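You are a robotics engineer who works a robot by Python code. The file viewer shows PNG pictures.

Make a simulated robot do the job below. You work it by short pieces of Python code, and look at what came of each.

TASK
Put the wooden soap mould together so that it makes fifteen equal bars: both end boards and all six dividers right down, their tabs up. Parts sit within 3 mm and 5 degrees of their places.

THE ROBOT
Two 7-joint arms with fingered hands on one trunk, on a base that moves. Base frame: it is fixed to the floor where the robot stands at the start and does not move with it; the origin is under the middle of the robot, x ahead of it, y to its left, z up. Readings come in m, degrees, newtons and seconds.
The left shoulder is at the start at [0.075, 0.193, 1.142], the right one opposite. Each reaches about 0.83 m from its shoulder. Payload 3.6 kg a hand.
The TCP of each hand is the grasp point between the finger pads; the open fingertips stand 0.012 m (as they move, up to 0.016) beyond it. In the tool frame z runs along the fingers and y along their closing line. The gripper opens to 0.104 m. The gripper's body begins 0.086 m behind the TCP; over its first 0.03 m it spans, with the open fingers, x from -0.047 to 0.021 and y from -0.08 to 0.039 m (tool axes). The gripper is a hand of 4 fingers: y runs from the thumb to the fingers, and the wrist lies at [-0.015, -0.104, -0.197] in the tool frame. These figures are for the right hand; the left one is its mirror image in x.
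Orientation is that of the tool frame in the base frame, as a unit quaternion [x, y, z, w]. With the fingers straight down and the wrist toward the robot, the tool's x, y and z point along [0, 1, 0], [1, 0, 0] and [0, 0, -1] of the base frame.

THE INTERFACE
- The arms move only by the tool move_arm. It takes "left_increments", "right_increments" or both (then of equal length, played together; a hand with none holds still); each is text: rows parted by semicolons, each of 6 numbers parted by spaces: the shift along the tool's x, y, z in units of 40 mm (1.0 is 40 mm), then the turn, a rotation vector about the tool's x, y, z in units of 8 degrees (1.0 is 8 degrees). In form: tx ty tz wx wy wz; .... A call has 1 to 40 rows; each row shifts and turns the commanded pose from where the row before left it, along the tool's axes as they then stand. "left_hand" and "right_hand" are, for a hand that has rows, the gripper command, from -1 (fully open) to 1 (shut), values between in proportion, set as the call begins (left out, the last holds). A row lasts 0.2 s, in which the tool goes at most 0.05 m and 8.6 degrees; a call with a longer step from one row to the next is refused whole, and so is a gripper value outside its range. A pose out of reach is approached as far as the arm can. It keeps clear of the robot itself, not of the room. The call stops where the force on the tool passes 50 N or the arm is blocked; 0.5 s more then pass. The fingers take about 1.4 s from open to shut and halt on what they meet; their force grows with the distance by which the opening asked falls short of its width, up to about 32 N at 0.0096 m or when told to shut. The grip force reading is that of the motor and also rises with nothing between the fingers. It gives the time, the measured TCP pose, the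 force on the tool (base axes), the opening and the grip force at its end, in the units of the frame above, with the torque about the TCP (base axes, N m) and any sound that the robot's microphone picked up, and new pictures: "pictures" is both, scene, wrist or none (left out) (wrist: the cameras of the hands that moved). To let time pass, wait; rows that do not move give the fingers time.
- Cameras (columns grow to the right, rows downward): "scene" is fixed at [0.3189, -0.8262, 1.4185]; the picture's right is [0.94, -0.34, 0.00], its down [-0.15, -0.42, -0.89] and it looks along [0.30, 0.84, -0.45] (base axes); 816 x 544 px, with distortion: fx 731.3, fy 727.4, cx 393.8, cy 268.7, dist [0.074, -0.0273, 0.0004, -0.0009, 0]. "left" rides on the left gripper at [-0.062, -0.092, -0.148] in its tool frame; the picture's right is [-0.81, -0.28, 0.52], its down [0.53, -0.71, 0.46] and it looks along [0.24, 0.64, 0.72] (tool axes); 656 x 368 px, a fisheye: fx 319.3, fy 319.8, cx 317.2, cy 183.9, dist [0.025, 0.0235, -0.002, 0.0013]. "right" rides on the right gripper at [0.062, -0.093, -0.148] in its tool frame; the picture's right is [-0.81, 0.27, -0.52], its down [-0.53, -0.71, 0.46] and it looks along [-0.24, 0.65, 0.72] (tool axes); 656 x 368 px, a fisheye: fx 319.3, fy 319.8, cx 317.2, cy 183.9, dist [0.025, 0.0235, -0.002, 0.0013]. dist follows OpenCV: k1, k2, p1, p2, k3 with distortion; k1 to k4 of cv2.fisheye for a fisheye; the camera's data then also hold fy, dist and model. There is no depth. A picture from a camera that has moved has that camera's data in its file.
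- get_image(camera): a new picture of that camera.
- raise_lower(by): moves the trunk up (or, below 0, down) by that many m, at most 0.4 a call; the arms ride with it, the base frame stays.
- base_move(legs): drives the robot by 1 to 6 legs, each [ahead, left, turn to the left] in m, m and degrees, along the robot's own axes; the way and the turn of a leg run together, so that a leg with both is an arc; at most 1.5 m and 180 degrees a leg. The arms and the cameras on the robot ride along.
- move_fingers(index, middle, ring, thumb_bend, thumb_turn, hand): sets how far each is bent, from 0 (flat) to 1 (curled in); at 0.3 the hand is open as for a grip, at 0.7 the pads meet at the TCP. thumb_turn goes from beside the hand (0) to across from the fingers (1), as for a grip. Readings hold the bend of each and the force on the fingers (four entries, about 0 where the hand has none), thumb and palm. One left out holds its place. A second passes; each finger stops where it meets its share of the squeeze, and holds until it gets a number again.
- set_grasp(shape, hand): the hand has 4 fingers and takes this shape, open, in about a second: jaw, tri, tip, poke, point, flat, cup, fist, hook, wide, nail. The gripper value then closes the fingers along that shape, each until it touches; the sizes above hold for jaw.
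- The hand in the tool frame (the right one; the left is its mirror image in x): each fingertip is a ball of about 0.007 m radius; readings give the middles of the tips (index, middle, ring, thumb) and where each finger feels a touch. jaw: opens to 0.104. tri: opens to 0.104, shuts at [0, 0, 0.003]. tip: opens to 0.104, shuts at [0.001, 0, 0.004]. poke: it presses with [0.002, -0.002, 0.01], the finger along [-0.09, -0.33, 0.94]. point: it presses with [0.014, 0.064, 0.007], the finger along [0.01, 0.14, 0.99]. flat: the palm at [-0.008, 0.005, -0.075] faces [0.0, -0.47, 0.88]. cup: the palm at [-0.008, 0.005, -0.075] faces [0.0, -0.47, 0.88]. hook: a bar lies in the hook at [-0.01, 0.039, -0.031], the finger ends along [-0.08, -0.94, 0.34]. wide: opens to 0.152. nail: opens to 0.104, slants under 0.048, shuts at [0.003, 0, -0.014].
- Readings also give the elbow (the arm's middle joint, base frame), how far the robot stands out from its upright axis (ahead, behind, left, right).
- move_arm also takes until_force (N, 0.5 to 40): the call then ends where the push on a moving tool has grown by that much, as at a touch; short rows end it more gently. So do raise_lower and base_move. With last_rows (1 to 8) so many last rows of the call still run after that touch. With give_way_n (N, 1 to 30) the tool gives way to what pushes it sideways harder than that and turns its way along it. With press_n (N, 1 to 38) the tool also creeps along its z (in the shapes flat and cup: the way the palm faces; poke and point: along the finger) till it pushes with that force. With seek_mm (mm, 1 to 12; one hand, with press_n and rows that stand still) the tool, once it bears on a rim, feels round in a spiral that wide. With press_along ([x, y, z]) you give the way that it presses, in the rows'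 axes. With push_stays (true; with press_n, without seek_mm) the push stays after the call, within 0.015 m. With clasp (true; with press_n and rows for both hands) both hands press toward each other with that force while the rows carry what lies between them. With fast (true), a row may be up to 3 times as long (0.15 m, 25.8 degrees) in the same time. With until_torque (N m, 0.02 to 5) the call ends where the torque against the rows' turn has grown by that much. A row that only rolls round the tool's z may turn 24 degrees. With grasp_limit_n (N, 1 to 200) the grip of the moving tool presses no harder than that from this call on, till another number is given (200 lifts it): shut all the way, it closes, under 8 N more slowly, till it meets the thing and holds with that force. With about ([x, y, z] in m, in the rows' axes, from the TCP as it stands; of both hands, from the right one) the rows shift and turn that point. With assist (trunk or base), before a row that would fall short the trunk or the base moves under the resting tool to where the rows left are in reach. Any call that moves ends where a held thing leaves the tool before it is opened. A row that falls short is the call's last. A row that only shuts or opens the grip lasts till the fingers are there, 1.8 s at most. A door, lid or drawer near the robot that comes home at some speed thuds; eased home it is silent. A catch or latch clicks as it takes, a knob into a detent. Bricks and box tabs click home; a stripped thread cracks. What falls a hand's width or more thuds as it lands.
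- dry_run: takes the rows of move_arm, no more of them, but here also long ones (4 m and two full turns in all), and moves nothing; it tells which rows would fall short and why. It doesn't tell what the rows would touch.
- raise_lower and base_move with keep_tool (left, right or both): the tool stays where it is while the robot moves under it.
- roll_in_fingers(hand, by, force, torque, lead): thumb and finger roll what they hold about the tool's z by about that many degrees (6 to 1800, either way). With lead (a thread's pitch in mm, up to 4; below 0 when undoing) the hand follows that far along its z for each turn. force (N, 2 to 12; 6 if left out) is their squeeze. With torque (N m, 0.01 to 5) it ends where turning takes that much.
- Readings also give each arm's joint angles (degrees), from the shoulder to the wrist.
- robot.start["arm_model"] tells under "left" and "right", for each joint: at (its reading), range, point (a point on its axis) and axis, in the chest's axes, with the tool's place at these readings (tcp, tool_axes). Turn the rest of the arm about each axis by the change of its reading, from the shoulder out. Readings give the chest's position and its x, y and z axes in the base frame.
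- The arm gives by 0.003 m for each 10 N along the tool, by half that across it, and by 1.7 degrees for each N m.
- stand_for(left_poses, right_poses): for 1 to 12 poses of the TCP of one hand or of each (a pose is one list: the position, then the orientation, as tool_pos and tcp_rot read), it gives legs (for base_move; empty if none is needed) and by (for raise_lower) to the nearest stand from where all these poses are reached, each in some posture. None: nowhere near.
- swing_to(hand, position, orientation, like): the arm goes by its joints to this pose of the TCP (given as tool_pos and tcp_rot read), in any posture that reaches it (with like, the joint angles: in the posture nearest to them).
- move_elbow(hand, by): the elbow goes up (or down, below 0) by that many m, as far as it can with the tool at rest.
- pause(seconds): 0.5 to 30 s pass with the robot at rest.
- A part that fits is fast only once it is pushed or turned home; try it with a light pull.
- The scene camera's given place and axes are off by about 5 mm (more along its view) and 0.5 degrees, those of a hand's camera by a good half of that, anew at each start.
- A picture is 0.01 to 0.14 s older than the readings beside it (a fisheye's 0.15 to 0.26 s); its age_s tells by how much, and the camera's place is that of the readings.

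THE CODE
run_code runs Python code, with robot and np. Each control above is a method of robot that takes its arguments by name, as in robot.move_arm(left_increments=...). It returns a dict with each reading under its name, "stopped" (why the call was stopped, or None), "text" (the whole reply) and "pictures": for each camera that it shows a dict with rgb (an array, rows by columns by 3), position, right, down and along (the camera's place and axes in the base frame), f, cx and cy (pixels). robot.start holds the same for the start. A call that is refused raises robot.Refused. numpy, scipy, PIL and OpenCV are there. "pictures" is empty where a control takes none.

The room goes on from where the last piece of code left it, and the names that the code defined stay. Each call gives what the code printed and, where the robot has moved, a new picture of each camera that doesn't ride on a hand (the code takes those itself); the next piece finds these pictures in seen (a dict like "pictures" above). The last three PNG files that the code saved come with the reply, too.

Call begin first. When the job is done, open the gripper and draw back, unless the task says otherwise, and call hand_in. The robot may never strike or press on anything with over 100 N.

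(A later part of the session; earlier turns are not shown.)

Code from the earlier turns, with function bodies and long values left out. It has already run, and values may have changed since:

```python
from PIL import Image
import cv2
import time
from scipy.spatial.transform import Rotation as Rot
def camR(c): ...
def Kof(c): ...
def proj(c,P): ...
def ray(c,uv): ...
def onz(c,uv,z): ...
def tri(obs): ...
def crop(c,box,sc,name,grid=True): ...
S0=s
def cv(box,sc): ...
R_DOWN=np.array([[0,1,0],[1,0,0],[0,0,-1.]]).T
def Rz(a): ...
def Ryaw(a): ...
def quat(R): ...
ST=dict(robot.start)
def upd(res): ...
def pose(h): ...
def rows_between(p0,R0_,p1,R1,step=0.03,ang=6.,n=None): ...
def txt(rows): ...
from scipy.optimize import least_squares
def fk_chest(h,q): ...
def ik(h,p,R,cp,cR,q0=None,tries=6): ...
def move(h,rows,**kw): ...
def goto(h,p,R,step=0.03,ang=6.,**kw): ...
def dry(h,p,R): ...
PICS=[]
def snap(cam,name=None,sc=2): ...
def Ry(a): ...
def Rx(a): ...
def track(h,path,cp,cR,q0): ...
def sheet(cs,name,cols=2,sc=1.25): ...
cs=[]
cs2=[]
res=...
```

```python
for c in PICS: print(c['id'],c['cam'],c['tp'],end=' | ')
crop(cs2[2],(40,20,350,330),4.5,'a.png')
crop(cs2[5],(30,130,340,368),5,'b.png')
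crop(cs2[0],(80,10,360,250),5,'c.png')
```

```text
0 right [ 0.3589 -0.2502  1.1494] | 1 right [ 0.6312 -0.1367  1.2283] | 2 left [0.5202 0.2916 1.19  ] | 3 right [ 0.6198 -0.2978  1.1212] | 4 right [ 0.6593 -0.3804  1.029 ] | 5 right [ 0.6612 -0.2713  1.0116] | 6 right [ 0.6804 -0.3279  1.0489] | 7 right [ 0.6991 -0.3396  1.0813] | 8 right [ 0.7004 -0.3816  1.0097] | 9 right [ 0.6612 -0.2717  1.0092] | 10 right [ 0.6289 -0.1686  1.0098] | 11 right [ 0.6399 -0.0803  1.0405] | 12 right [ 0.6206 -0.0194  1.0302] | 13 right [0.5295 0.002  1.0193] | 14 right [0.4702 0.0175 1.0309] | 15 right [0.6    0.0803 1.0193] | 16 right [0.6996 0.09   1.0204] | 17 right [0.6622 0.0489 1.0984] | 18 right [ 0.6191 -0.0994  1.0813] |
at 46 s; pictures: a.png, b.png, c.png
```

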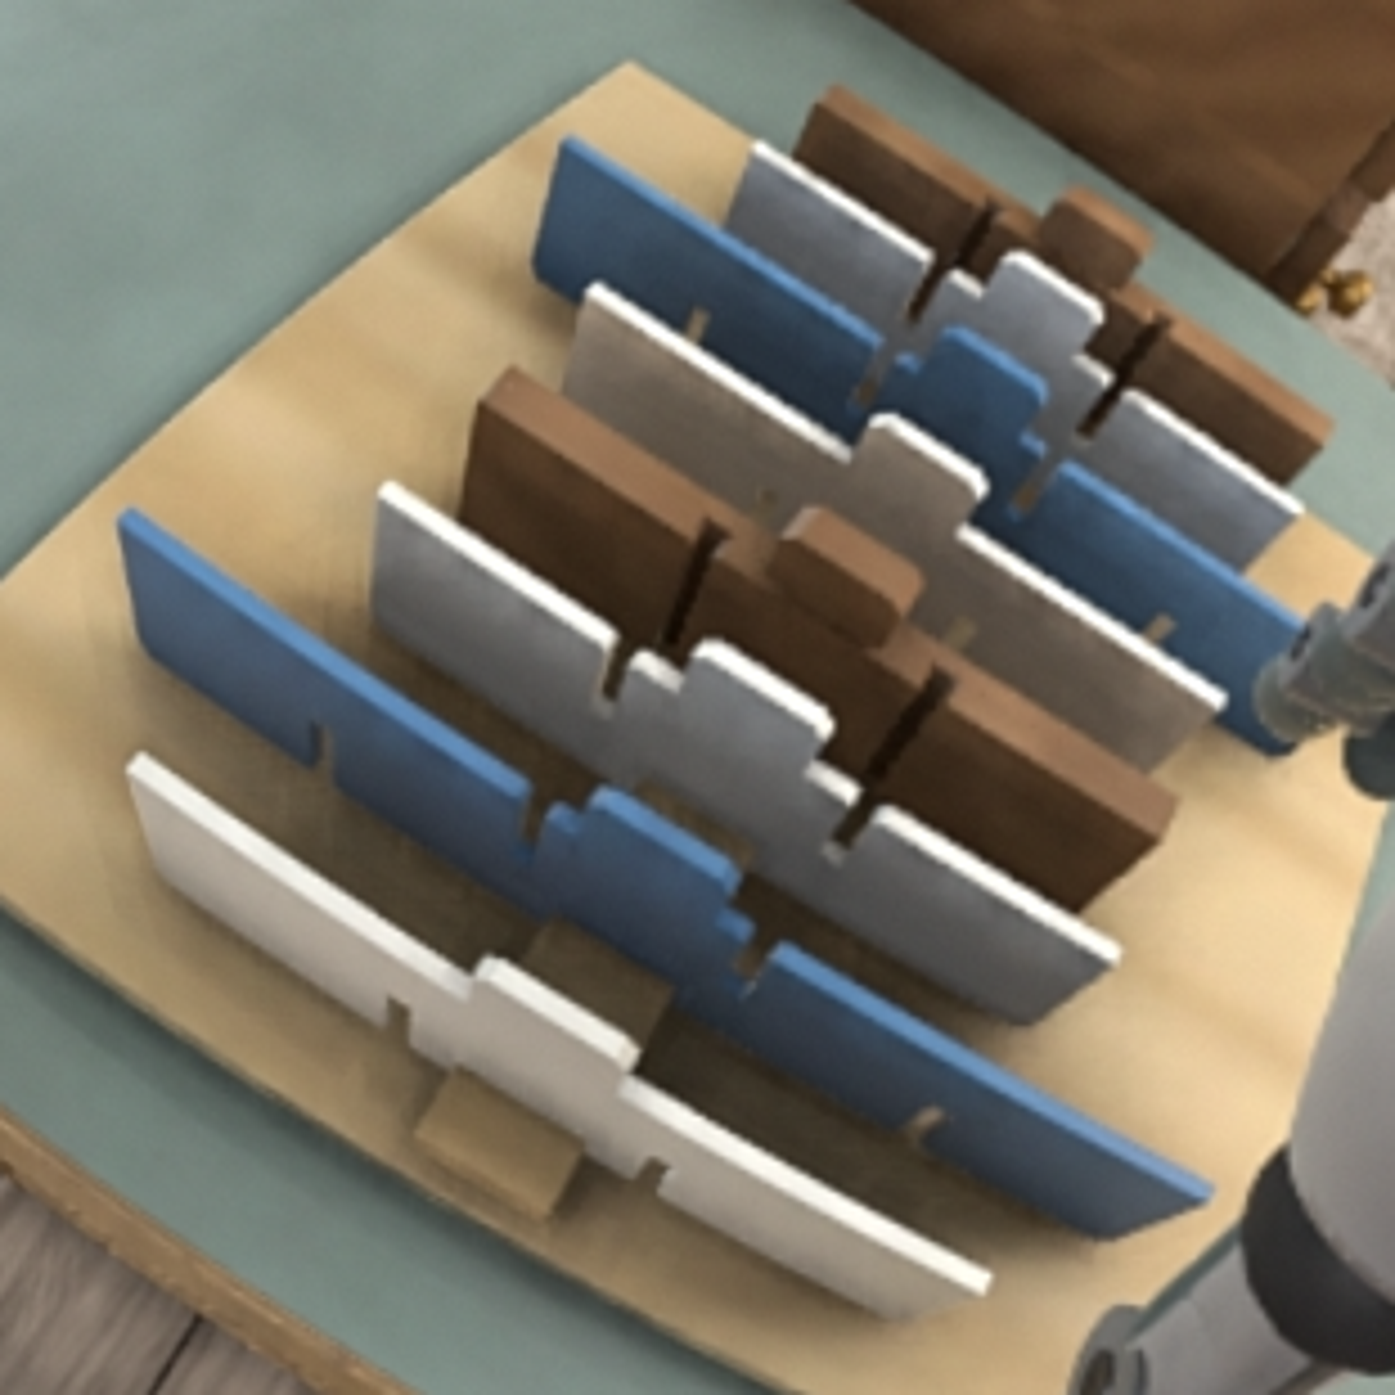

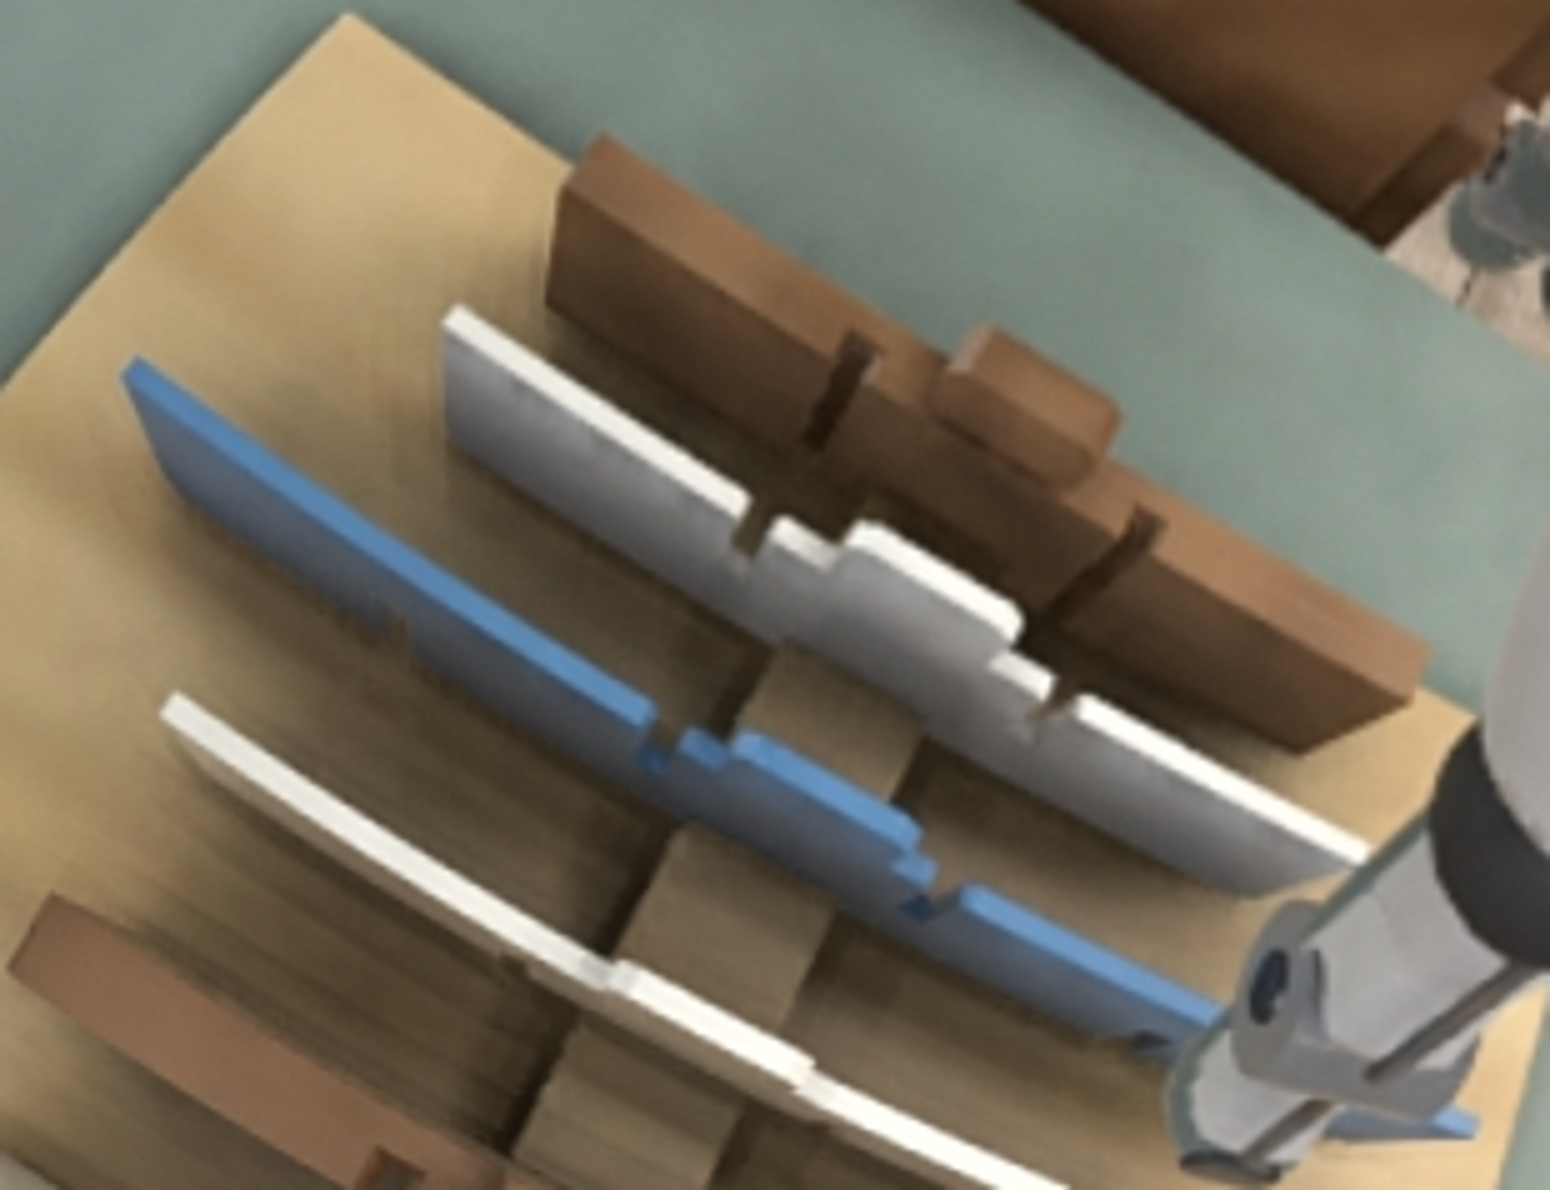

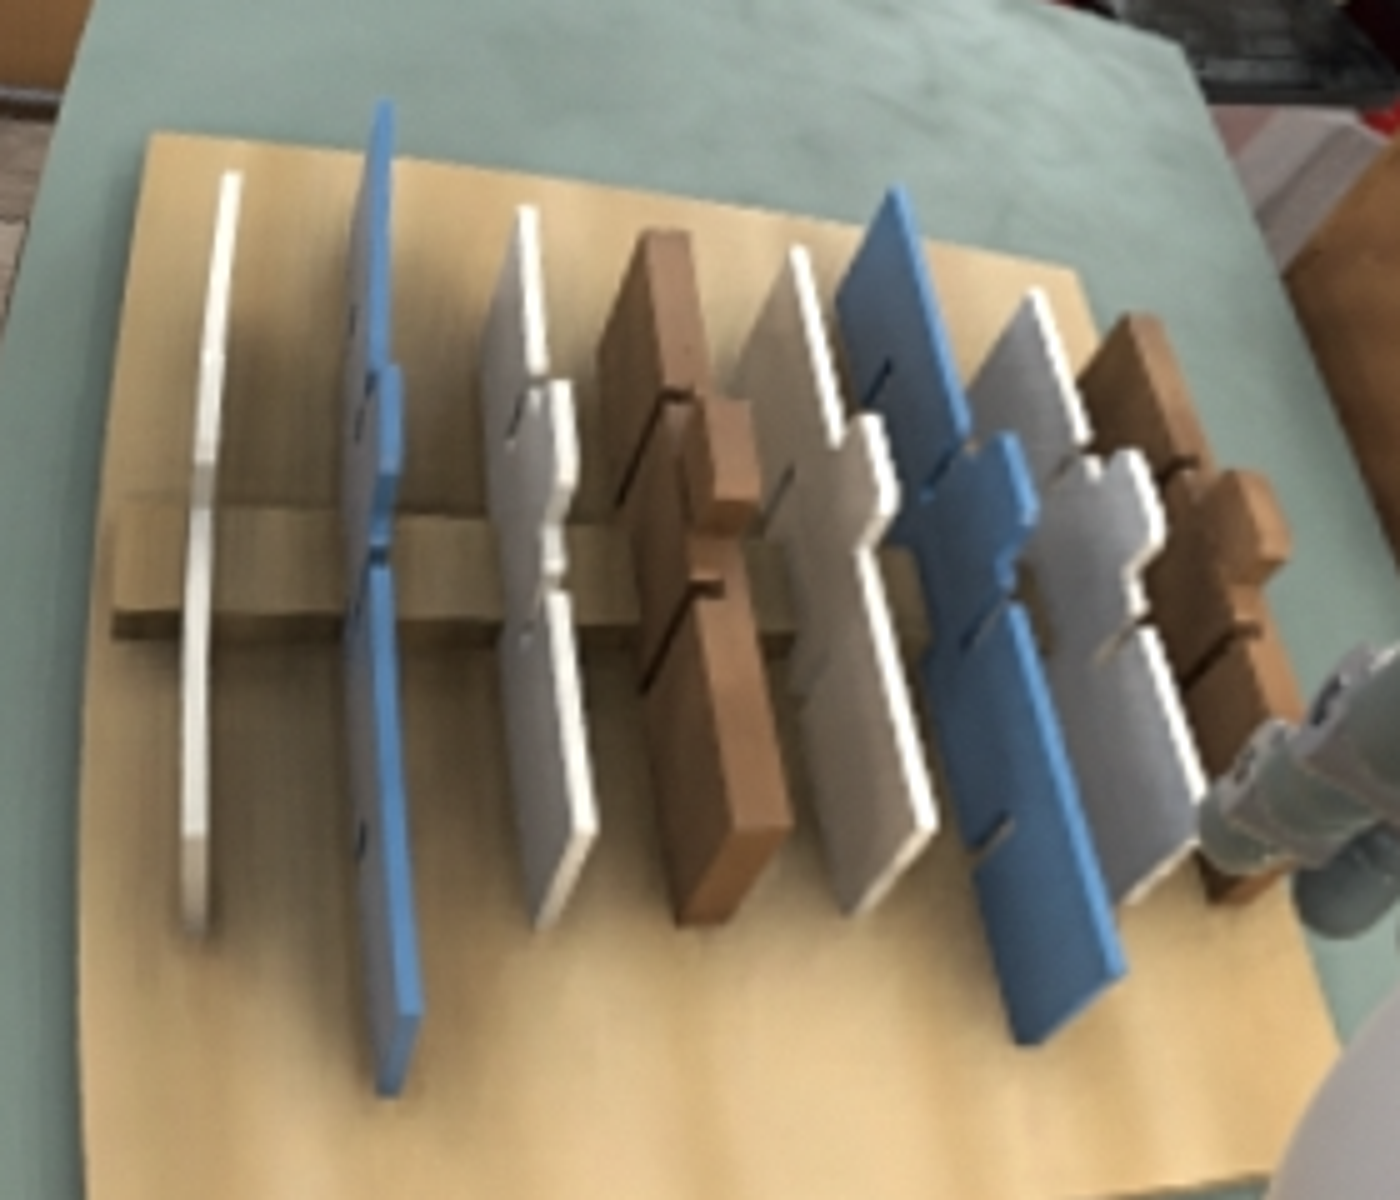

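```python
import scipy.sparse as sp
HM=np.zeros((368,656),np.uint8)
cv2.fillPoly(HM,[np.array([(316,175),(338,148),(376,123),(388,106),(420,103),(490,128),(545,148),(578,168),(600,156),(656,140),(656,368),(503,368),(498,347),(453,324),(430,274),(372,320),(332,333),(327,354),(292,368),(260,368),(262,340),(282,308),(313,283),(328,240),(356,204),(338,200),(320,187)])],255)
HM=cv2.dilate(HM,np.ones((7,7),np.uint8))
def rays(c,UV):
    UV=np.asarray(UV,float)
    x=(UV[:,0]-c['cx'])/c['f'];y=(UV[:,1]-c['cy'])/c['fy'];td=np.hypot(x,y)+1e-12;th=td.copy();k=c['dist']
    for i in range(8):
        th-=(th*(1+k[0]*th**2+k[1]*th**4+k[2]*th**6+k[3]*th**8)-td)/(1+3*k[0]*th**2+5*k[1]*th**4+7*k[2]*th**6+9*k[3]*th**8)
    return np.c_[x/td*np.sin(th),y/td*np.sin(th),np.cos(th)]
sift=cv2.SIFT_create(nfeatures=3000,contrastThreshold=0.015)
def feats(c,mask):
    g=cv2.resize(cv2.cvtColor(c['rgb'],cv2.COLOR_RGB2GRAY),None,fx=2,fy=2,interpolation=cv2.INTER_CUBIC)
    kp,de=sift.detectAndCompute(g,cv2.resize(255-mask,None,fx=2,fy=2,interpolation=cv2.INTER_NEAREST))
    uv=(np.array([k.pt for k in kp])-0.25+0.5)/2-0.5
    de=np.sqrt(de/de.sum(1,keepdims=True))
    return uv,de,rays(c,uv)
RC=[c for c in PICS if c['cam']=='right' and c['id']>=1]
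F=[feats(c,HM) for c in RC]
M=[]
for i in range(len(RC)):
    for j in range(i+1,len(RC)):
        D=F[i][1]@F[j][1].T;D=np.sqrt(np.maximum(2-2*D,0))
        o=np.argsort(D,1)[:,:2];a=np.arange(len(D))
        ok=(D[a,o[:,0]]<0.75*D[a,o[:,1]])&(D.argmin(0)[o[:,0]]==a)
        a=a[ok];b=o[ok,0]
        d1=F[i][2][a]@camR(RC[i]);d2=F[j][2][b]@camR(RC[j]);t=RC[j]['position']-RC[i]['position'];t=t/np.linalg.norm(t)
        e=np.einsum('ij,ij->i',np.cross(t,d1),d2)/np.sqrt(0.5*(np.sum(np.cross(t,d1)**2,1)+np.sum(np.cross(t,d2)**2,1)))
        ok=np.abs(e)<0.025
        if ok.sum()>=8: M.append((i,j,F[i][2][a[ok]],F[j][2][b[ok]]))
print(len(M),sum(len(m[2]) for m in M))
def corr(c,x):
    R=camR(c);return c['position']+R.T@x[:3],Rot.from_rotvec(x[3:6]).as_matrix().T@R
def epi(x,per=True):
    ps=[corr(c,x[:6]+(x[6+6*i:12+6*i] if per else 0)) for i,c in enumerate(RC)]
    out=[]
    for i,j,a,b in M:
        d1=a@ps[i][1];d2=b@ps[j][1];t=ps[j][0]-ps[i][0];t=t/np.linalg.norm(t)
        out.append(320*np.einsum('ij,ij->i',np.cross(t,d1),d2)/np.sqrt(np.sum(np.cross(t,d1)**2,1)+np.sum(np.cross(t,d2)**2,1)))
    return np.concatenate(out)
s1=least_squares(lambda x:epi(x,False),np.zeros(6),loss='cauchy',f_scale=0.5,x_scale=0.001)
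print(s1.x[:3]*1000,np.degrees(s1.x[3:]),np.median(np.abs(epi(np.zeros(6),False))),np.median(np.abs(s1.fun)))
def f2(x):
    e=epi(x);e=np.sign(e)*np.sqrt(np.log1p((e/0.3)**2))
    return np.r_[e,(x[6:].reshape(-1,6)/np.array([.0005]*3+[.002]*3)).ravel()]
s2=least_squares(f2,np.r_[s1.x,np.zeros(6*len(RC))],x_scale=0.001,max_nfev=25)
print(s2.x[:3]*1000,np.degrees(s2.x[3:6]),np.median(np.abs(epi(s2.x))))
d=s2.x[6:].reshape(-1,6);print(np.round(np.c_[d[:,:3]*1000,np.degrees(d[:,3:])],2))
```

```text
93 14859
[-0.2688 -2.0962  3.7895] [-0.1346  0.0849  0.2655] 0.27495400925659225 0.25836107290585153
[-0.47   -1.1721  4.2625] [-0.0634  0.0184  0.2872] 0.12215888216231352
[[-0.89 -0.59 -1.21  0.02  0.06 -0.24]
 [-0.31 -0.52  0.1  -0.07  0.02  0.09]
 [-0.34  0.9  -1.11  0.02 -0.04  0.02]
 [ 0.22 -0.18  1.3  -0.04 -0.13  0.06]
 [ 0.98 -0.06 -0.69  0.04  0.01  0.01]
 [ 0.32  0.56 -0.28  0.01  0.06  0.02]
 [ 1.01 -0.19  0.55  0.12  0.05 -0.05]
 [-0.51 -0.56  0.16  0.01  0.14  0.01]
 [-0.38 -0.12 -0.08 -0.05  0.12  0.01]
 [-0.52  0.86 -0.05  0.02  0.04  0.04]
 [ 0.43  0.31  0.52 -0.06 -0.04 -0.05]
 [ 0.2   0.4  -0.12  0.   -0.06  0.04]
 [ 0.33 -0.15  0.4   0.01 -0.06  0.08]
 [ 0.04 -0.27 -0.33 -0.06  0.03 -0.09]
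 [ 0.32 -0.34  0.64  0.   -0.06  0.07]
 [-0.66  0.03  0.12  0.04 -0.09  0.03]
 [-0.24 -0.09  0.06 -0.01 -0.04 -0.06]]
at 46 s; pictures: none, as the robot has not moved
```

```python
from scipy.ndimage import map_coordinates
HE={'right':s2.x[:6].copy(),'left':np.zeros(6),'scene':np.zeros(6)}
for i,c in enumerate(RC): c['dx']=d[i].copy()
def cc(c,x=None):
    if x is None: x=HE[c['cam']]+c.get('dx',0)
    p,R=corr(c,x)
    o={k:c[k] for k in ('f','fy','cx','cy','dist','model','rgb','cam')};o.update(position=p,right=R[0],down=R[1],along=R[2]);return o
S0=dict(S0);S0['cam']='scene'
def mould_local(m):
    W,tw,L,H,tf,gd,pit,gw,ev,ew=[m[k] for k in ('W','tw','L','H','tf','gd','pit','gw','ev','ew')]
    E=[];B=[]
    gs=[(-ev,ew),(-1.5*pit,gw),(-.5*pit,gw),(.5*pit,gw),(1.5*pit,gw),(ev,ew)]
    for s_ in (-1,1):
        ui,uo,ug=s_*W/2,s_*(W/2+tw),s_*(W/2+gd)
        E+=[((uo,-L/2,H),(uo,L/2,H)),((uo,-L/2,-tf),(uo,L/2,-tf))]
        for e in (-L/2,L/2): E+=[((ui,e,H),(uo,e,H)),((uo,e,H),(uo,e,-tf)),((ui,e,H),(ui,e,0))]
        vs=[-L/2]
        for g,w in gs:
            vs+=[g-w/2,g+w/2]
            E+=[((ug,g-w/2,H),(ug,g+w/2,H))]
            for e in (g-w/2,g+w/2): E+=[((ui,e,H),(ug,e,H)),((ui,e,H),(ui,e,0))]
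        vs.append(L/2)
        for a,b in zip(vs[::2],vs[1::2]):
            E+=[((ui,a,H),(ui,b,H))];B.append(((min(ui,ug),a,0),(max(ui,ug),b,H)))
        B.append(((min(uo,ug),-L/2,0),(max(uo,ug),L/2,H)))
    for e in (-L/2,L/2): E+=[((-W/2,e,0),(W/2,e,0)),((-W/2-tw,e,-tf),(W/2+tw,e,-tf))]
    B.append(((-W/2-tw,-L/2,-tf),(W/2+tw,L/2,0)))
    return np.array(E,float),np.array(B,float)
def visible(P,cpos,objs,eps=0.0003):
    vis=np.ones(len(P),bool)
    for (E,B,p,R) in objs:
        a=(P-p)@R;o=(cpos-p)@R;dd=o-a;dd=np.where(np.abs(dd)<1e-12,1e-12,dd)
        for lo,hi in B:
            t1=(lo+eps-a)/dd;t2=(hi-eps-a)/dd
            tn=np.minimum(t1,t2).max(1);tf=np.maximum(t1,t2).min(1)
            vis&=~((tn<tf)&(tf>0)&(tn<1))
    return vis
def world_edges(o): return o[0]@o[3].T+o[2]
def overlay(c,objs,box=None,sc=3,name='a.png',x=None,cols=None):
    k=cc(c,x);h,w=c['rgb'].shape[:2];box=box or (0,0,w,h)
    im=np.array(Image.fromarray(c['rgb']).crop(box).resize((int((box[2]-box[0])*sc),int((box[3]-box[1])*sc)),Image.BICUBIC))
    for n,o in enumerate(objs):
        col=(cols or [(0,255,0),(255,0,255),(255,255,0),(0,255,255),(255,0,0)])[n%len(cols or range(5))]
        if len(o[0])==0: continue
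        Ps=np.concatenate([a+(b-a)*np.linspace(0,1,max(3,int(np.linalg.norm(b-a)/0.001)))[:,None] for a,b in world_edges(o)])
        Ps=Ps[visible(Ps,k['position'],objs)]
        for u,v in (proj(k,Ps)+0.5-box[:2])*sc:
            if 0<=u<im.shape[1] and 0<=v<im.shape[0]: im[int(v):int(v)+2,int(u):int(u)+1]=col
    if name: Image.fromarray(im).save(name)
    return im
s4=lambda X,Y:((X-820)/1.25-.5,Y/1.25-.5)
c4=cc(PICS[4])
for nm,uv in dict(farLout=(963,64),farLin=(951,75),farRout=(1237,249),farRin=(1208,274)).items(): print(nm,onz(c4,s4(*uv),0.946))
c7=cc(PICS[7]);s7=lambda X,Y:(X/1.25-.5,(Y-920)/1.25-.5)
for nm,uv in dict(nearLout=(262,1040),nearLin=(273,1047),nearRout=(115,1306),nearRin=(133,1316),g1=(246,1090),g2=(222,1128),g3=(197,1174),g4=(171,1226)).items(): print(nm,onz(c7,s7(*uv),0.946))
MD=dict(W=0.155,tw=0.015,L=0.268,H=0.045,tf=0.012,gd=0.006,pit=0.045,gw=0.006,ev=0.116,ew=0.014,x=0.655,y=-0.27,z=0.901,yaw=16.5)
def mould_obj(m): return mould_local(m)+(np.array([m['x'],m['y'],m['z']]),Rz(m['yaw']))
overlay(PICS[4],[mould_obj(MD)],(0,30,360,368),4,'a.png');overlay(PICS[7],[mould_obj(MD)],(60,60,360,368),4,'b.png');
```

```text
farLout [ 0.7015 -0.1272  0.946 ]
farLin [ 0.6869 -0.1337  0.946 ]
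farRout [ 0.7734 -0.3819  0.946 ]
farRin [ 0.735  -0.3773  0.946 ]
nearLout [ 0.535  -0.1827  0.946 ]
nearLin [ 0.5476 -0.1803  0.946 ]
nearRout [ 0.6091 -0.434   0.946 ]
nearRin [ 0.6218 -0.4312  0.946 ]
g1 [ 0.5646 -0.2389  0.946 ]
g2 [ 0.576  -0.2824  0.946 ]
g3 [ 0.589  -0.3258  0.946 ]
g4 [ 0.6017 -0.3683  0.946 ]
at 46 s; pictures: a.png, b.png
```

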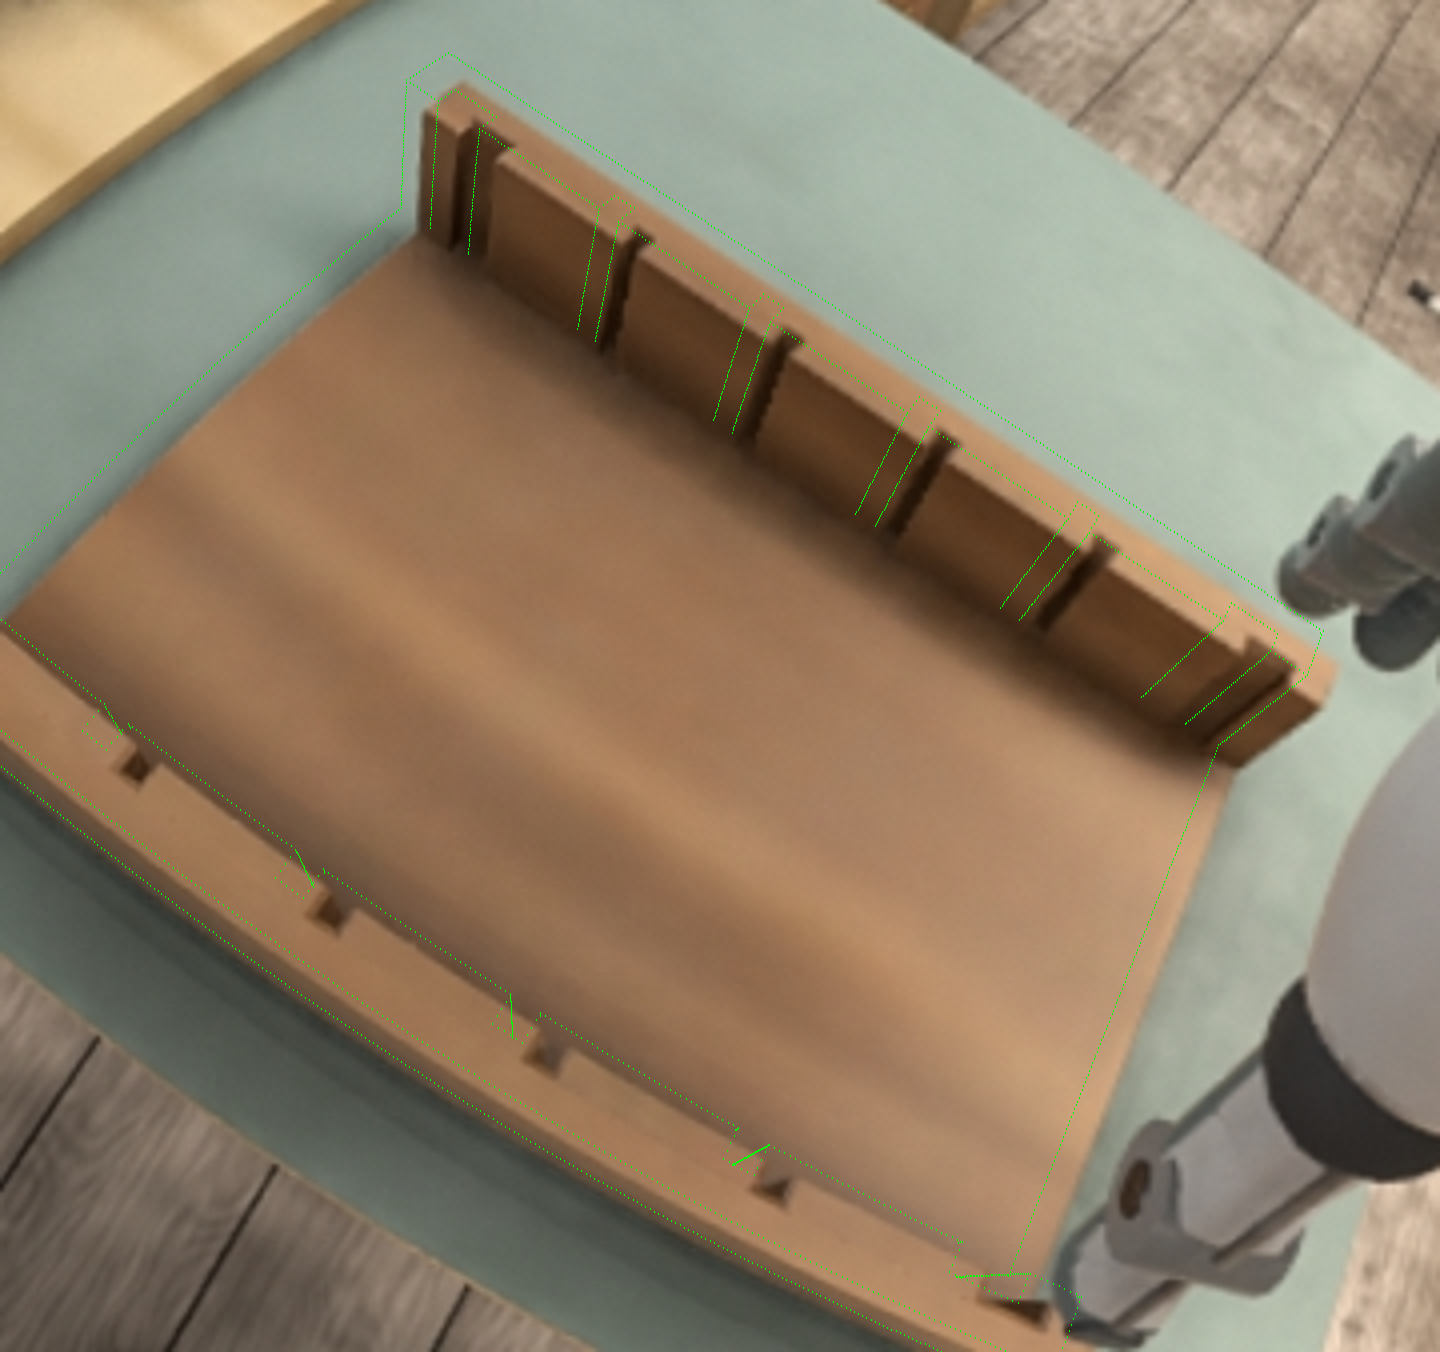

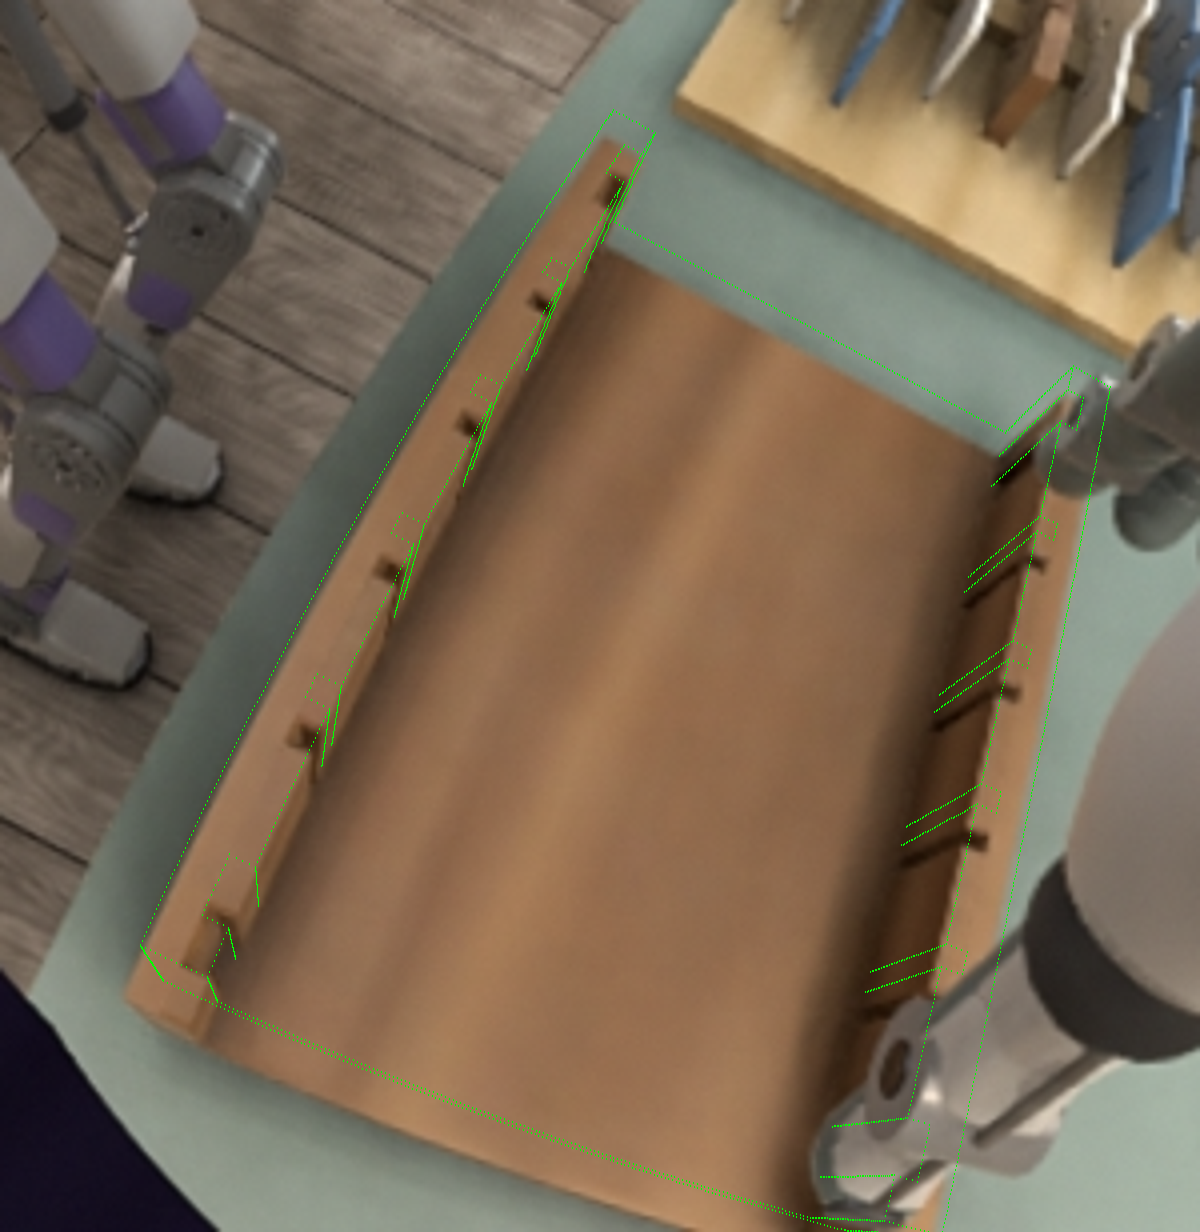

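```python
def prep(c):
    if 'sm' not in c:
        a=(c['rgb'].astype(float)/255)**1.0*255
        c['sm']=np.stack([cv2.GaussianBlur(a[...,i],(0,0),0.5) for i in range(3)])
    return c['sm']
HML=cv2.dilate(np.roll(HM[:,::-1],-24,1),np.ones((15,15),np.uint8));HML[:,630:]=0
def maskof(c):
    if 'mask' in c: return c['mask']
    return {'right':HM,'left':HML}.get(c['cam'])
def measure(c,objs,r,x=None,thr=4.,only=None,sp_=2.0,endgap=1.2):
    k=cc(c,x);sm=prep(c);h,w=c['rgb'].shape[:2];mk=maskof(c)
    Ew=np.concatenate([world_edges(o) for o in objs]);own=np.concatenate([np.full(len(o[0]),n) for n,o in enumerate(objs)])
    A=proj(k,Ew[:,0]);Bq=proj(k,Ew[:,1]);ln=np.linalg.norm(A-Bq,axis=1)
    ei=[];tt=[]
    for i in range(len(Ew)):
        if only is not None and own[i] not in only: continue
        if ln[i]<2*endgap+0.3 or ln[i]>1500: continue
        n=max(1,int((ln[i]-2*endgap)/sp_)+1);g=endgap/ln[i]
        t=np.linspace(g,1-g,n) if n>1 else np.array([0.5])
        ei+=[i]*n;tt+=list(t)
    ei=np.array(ei,int);tt=np.array(tt)
    if len(ei)==0: return None
    D=Ew[ei,1]-Ew[ei,0];P=Ew[ei,0]+D*tt[:,None]
    uv=proj(k,P);T=proj(k,P+D/np.linalg.norm(D,axis=1)[:,None]*1e-4)-uv;T/=np.linalg.norm(T,axis=1)[:,None]+1e-12;N=np.c_[-T[:,1],T[:,0]]
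    ok=(uv[:,0]>4)&(uv[:,0]<w-5)&(uv[:,1]>4)&(uv[:,1]<h-5)&((P-k['position'])@k['along']>0.01)
    ok[ok]&=visible(P[ok],k['position'],objs)
    if mk is not None: ok[ok]&=mk[uv[ok,1].astype(int),uv[ok,0].astype(int)]==0
    ei,tt,uv,T,N=ei[ok],tt[ok],uv[ok],T[ok],N[ok]
    if len(ei)==0: return None
    ss=np.arange(-r-1.0,r+1.01,0.25);prof=0
    for dt in (-0.7,0,0.7):
        Q=uv[:,None]+N[:,None]*ss[None,:,None]+T[:,None]*dt
        prof=prof+np.stack([map_coordinates(sm[i],[Q[...,1],Q[...,0]],order=3,mode='nearest') for i in range(3)],-1)/3
    g=np.linalg.norm(prof[:,4:]-prof[:,:-4],axis=2);s_=ss[2:-2]
    pk=np.zeros_like(g,bool);pk[:,1:-1]=(g[:,1:-1]>=g[:,:-2])&(g[:,1:-1]>g[:,2:])
    sc=np.where(pk,np.sqrt(g)*np.exp(-0.5*(s_/(0.8*r))**2),0);j=np.clip(sc.argmax(1),1,len(s_)-2);a=np.arange(len(j))
    g0,g1,g2=g[a,j-1],g[a,j],g[a,j+1];off=s_[j]+0.25*0.5*(g0-g2)/np.minimum(g0-2*g1+g2,-1e-9)
    ok=(sc.max(1)>0)&(g1>thr)
    return dict(ei=ei[ok],t=tt[ok],q=(uv+N*off[:,None])[ok],N=N[ok],w=np.minimum(g1[ok]/15,1)**0.7,own=own[ei[ok]])
def fit(build,m,keys,cams,rs=(4,3,2,1.5,1.5),percam=(0.0007,0.002),he=(),prior=None,verbose=True,only=None,fs=0.35):
    m=dict(m);nk=len(keys);m0=dict(m)
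    sca=np.array([1.0 if any(s in k for s in('yaw','lean','roll')) else 0.001 for k in keys])
    DX=[np.array(c.get('dx',np.zeros(6)),float) for c in cams];H={h:HE[h].copy() for h in HE};U=np.array([.001]*3+[.003]*3)
    for r in rs:
        ms=[measure(c,build(m,c),r,H[c['cam']]+DX[i],only=only) for i,c in enumerate(cams)]
        def rc(i,Ew,x):
            s_=ms[i]
            if s_ is None: return np.zeros(0)
            P=Ew[s_['ei'],0]*(1-s_['t'][:,None])+Ew[s_['ei'],1]*s_['t'][:,None]
            return np.einsum('ij,ij->i',proj(cc(cams[i],x),P)-s_['q'],s_['N'])
        def EW(mm): return [np.concatenate([world_edges(o) for o in build(mm,c)]) for c in cams] if getattr(build,'percam',False) else [np.concatenate([world_edges(o) for o in build(mm,None)])]*len(cams)
        for it in range(3):
            E0=EW(m);Ek=[EW({**m,k:m[k]+sca[j]*0.01}) for j,k in enumerate(keys)]
            n=nk+6*len(he)+(6*len(cams) if percam else 0);A=np.eye(n)*1e-4;b=np.zeros(n);allr=[]
            for i,c in enumerate(cams):
                x=H[c['cam']]+DX[i];r0=rc(i,E0[i],x);allr.append(r0)
                if len(r0)==0: continue
                J=np.zeros((len(r0),n))
                for j in range(nk): J[:,j]=(rc(i,Ek[j][i],x)-r0)/0.01
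                if percam or c['cam'] in he:
                    Jc=np.stack([(rc(i,E0[i],x+np.eye(6)[a]*U*0.01)-r0)/0.01 for a in range(6)],1)
                    if c['cam'] in he: o=nk+6*he.index(c['cam']);J[:,o:o+6]=Jc
                    if percam: o=nk+6*len(he)+6*i;J[:,o:o+6]=Jc
                f_=fs*max(1,r/1.5);w=ms[i]['w']**2/(1+(r0/f_)**2)/0.7**2
                A+=J.T@(J*w[:,None]);b+=J.T@(w*r0)
            if percam:
                for i,c in enumerate(cams):
                    pc=c.get('pc',percam);sg=np.array([pc[0]]*3+[pc[1]]*3)/U;o=nk+6*len(he)+6*i
                    A[o:o+6,o:o+6]+=np.diag(1/sg**2);b[o:o+6]+=DX[i]/U/sg**2
            for j,k in enumerate(keys):
                if prior and k in prior: A[j,j]+=1/prior[k]**2;b[j]+=(m[k]-m0[k])/sca[j]/prior[k]**2
            st=-np.linalg.solve(A,b)
            for j,k in enumerate(keys): m[k]+=st[j]*sca[j]
            for a,h in enumerate(he): H[h]+=st[nk+6*a:nk+6*a+6]*U
            if percam:
                for i in range(len(cams)): o=nk+6*len(he)+6*i;DX[i]=DX[i]+st[o:o+6]*U
    sd=np.sqrt(np.diag(np.linalg.inv(A)))
    if verbose:
        print(', '.join('%s=%.2f(%.2f)'%(k,m[k]/sca[j],sd[j]) for j,k in enumerate(keys)))
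        print('n',[len(a) for a in allr],'med',[round(float(np.median(np.abs(a))),2) if len(a) else None for a in allr])
        for h in he: print(h,H[h][:3]*1000,np.degrees(H[h][3:]))
    return m,DX,H
MD.update(x=0.6545,y=-0.2815,L=0.264,tw=0.014,ev=0.115)
mb=lambda m,c:[mould_obj(m)]
cams=[PICS[i] for i in (3,4,5,6,7,8,9,10,1)]
t0=time.time()
m,DX,H=fit(mb,MD,['x','y','z','yaw'],cams,rs=(6,4,3),percam=None)
m,DX,H=fit(mb,m,list(MD.keys()),cams,rs=(3,2,1.5,1.5),percam=None)
m,DX,H=fit(mb,m,list(MD.keys()),cams,rs=(2,1.5,1.5))
print(time.time()-t0)
for c,dx in zip(cams,DX): c['dx']=dx;print(c['id'],np.round(dx[:3]*1000,1),np.round(np.degrees(dx[3:]),2))
MD=m
overlay(PICS[4],[mould_obj(MD)],(0,30,360,368),4,'a.png');overlay(PICS[7],[mould_obj(MD)],(60,60,360,368),4,'b.png');
```

```text
x=656.71(0.02), y=-278.58(0.04), z=896.25(0.04), yaw=16.31(0.01)
n [555, 978, 390, 789, 688, 572, 565, 293, 136] med [1.01, 1.22, 0.38, 0.75, 1.29, 1.07, 1.18, 0.67, 1.43]
W=158.85(0.06), tw=15.07(0.03), L=276.07(0.06), H=44.00(0.11), tf=-0.27(0.22), gd=6.76(0.06), pit=46.11(0.04), gw=4.96(0.08), ev=119.33(0.07), ew=13.09(0.13), x=658.40(0.03), y=-276.12(0.03), z=891.09(0.09), yaw=16.36(0.01)
n [729, 1029, 690, 809, 738, 660, 556, 384, 243] med [0.2, 0.28, 0.22, 0.21, 0.23, 0.24, 0.18, 0.23, 0.35]
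W=158.70(0.35), tw=15.01(0.04), L=276.19(0.60), H=44.86(0.17), tf=0.02(0.10), gd=6.75(0.06), pit=46.08(0.11), gw=4.90(0.07), ev=119.23(0.27), ew=13.14(0.14), x=658.32(0.32), y=-276.61(0.30), z=890.48(0.73), yaw=16.30(0.04)
n [734, 1163, 712, 877, 794, 622, 626, 453, 244] med [0.1, 0.14, 0.11, 0.17, 0.11, 0.13, 0.11, 0.09, 0.1]
10.943097591400146
3 [-0.2  0.2  0.7] [0.01 0.04 0.05]
4 [ 0.3  0.6 -0.6] [-0.09 -0.09 -0.08]
5 [-0.2  0.2  1.9] [-0.01 -0.01  0.04]
6 [ 1.1 -0.1 -1.2] [-0.06  0.03 -0.06]
7 [ 0.1 -0.2 -0.6] [-0.14  0.03 -0.03]
8 [ 0.5 -0.3  0.2] [ 0.05  0.03 -0.04]
9 [-0.4 -0.8  0.4] [-0.06  0.    0.01]
10 [-0.  -0.2  0.5] [-0.06  0.01  0.05]
1 [-0.1 -0.1 -0.2] [ 0.06 -0.05 -0.16]
at 46 s; pictures: a.png, b.png
```

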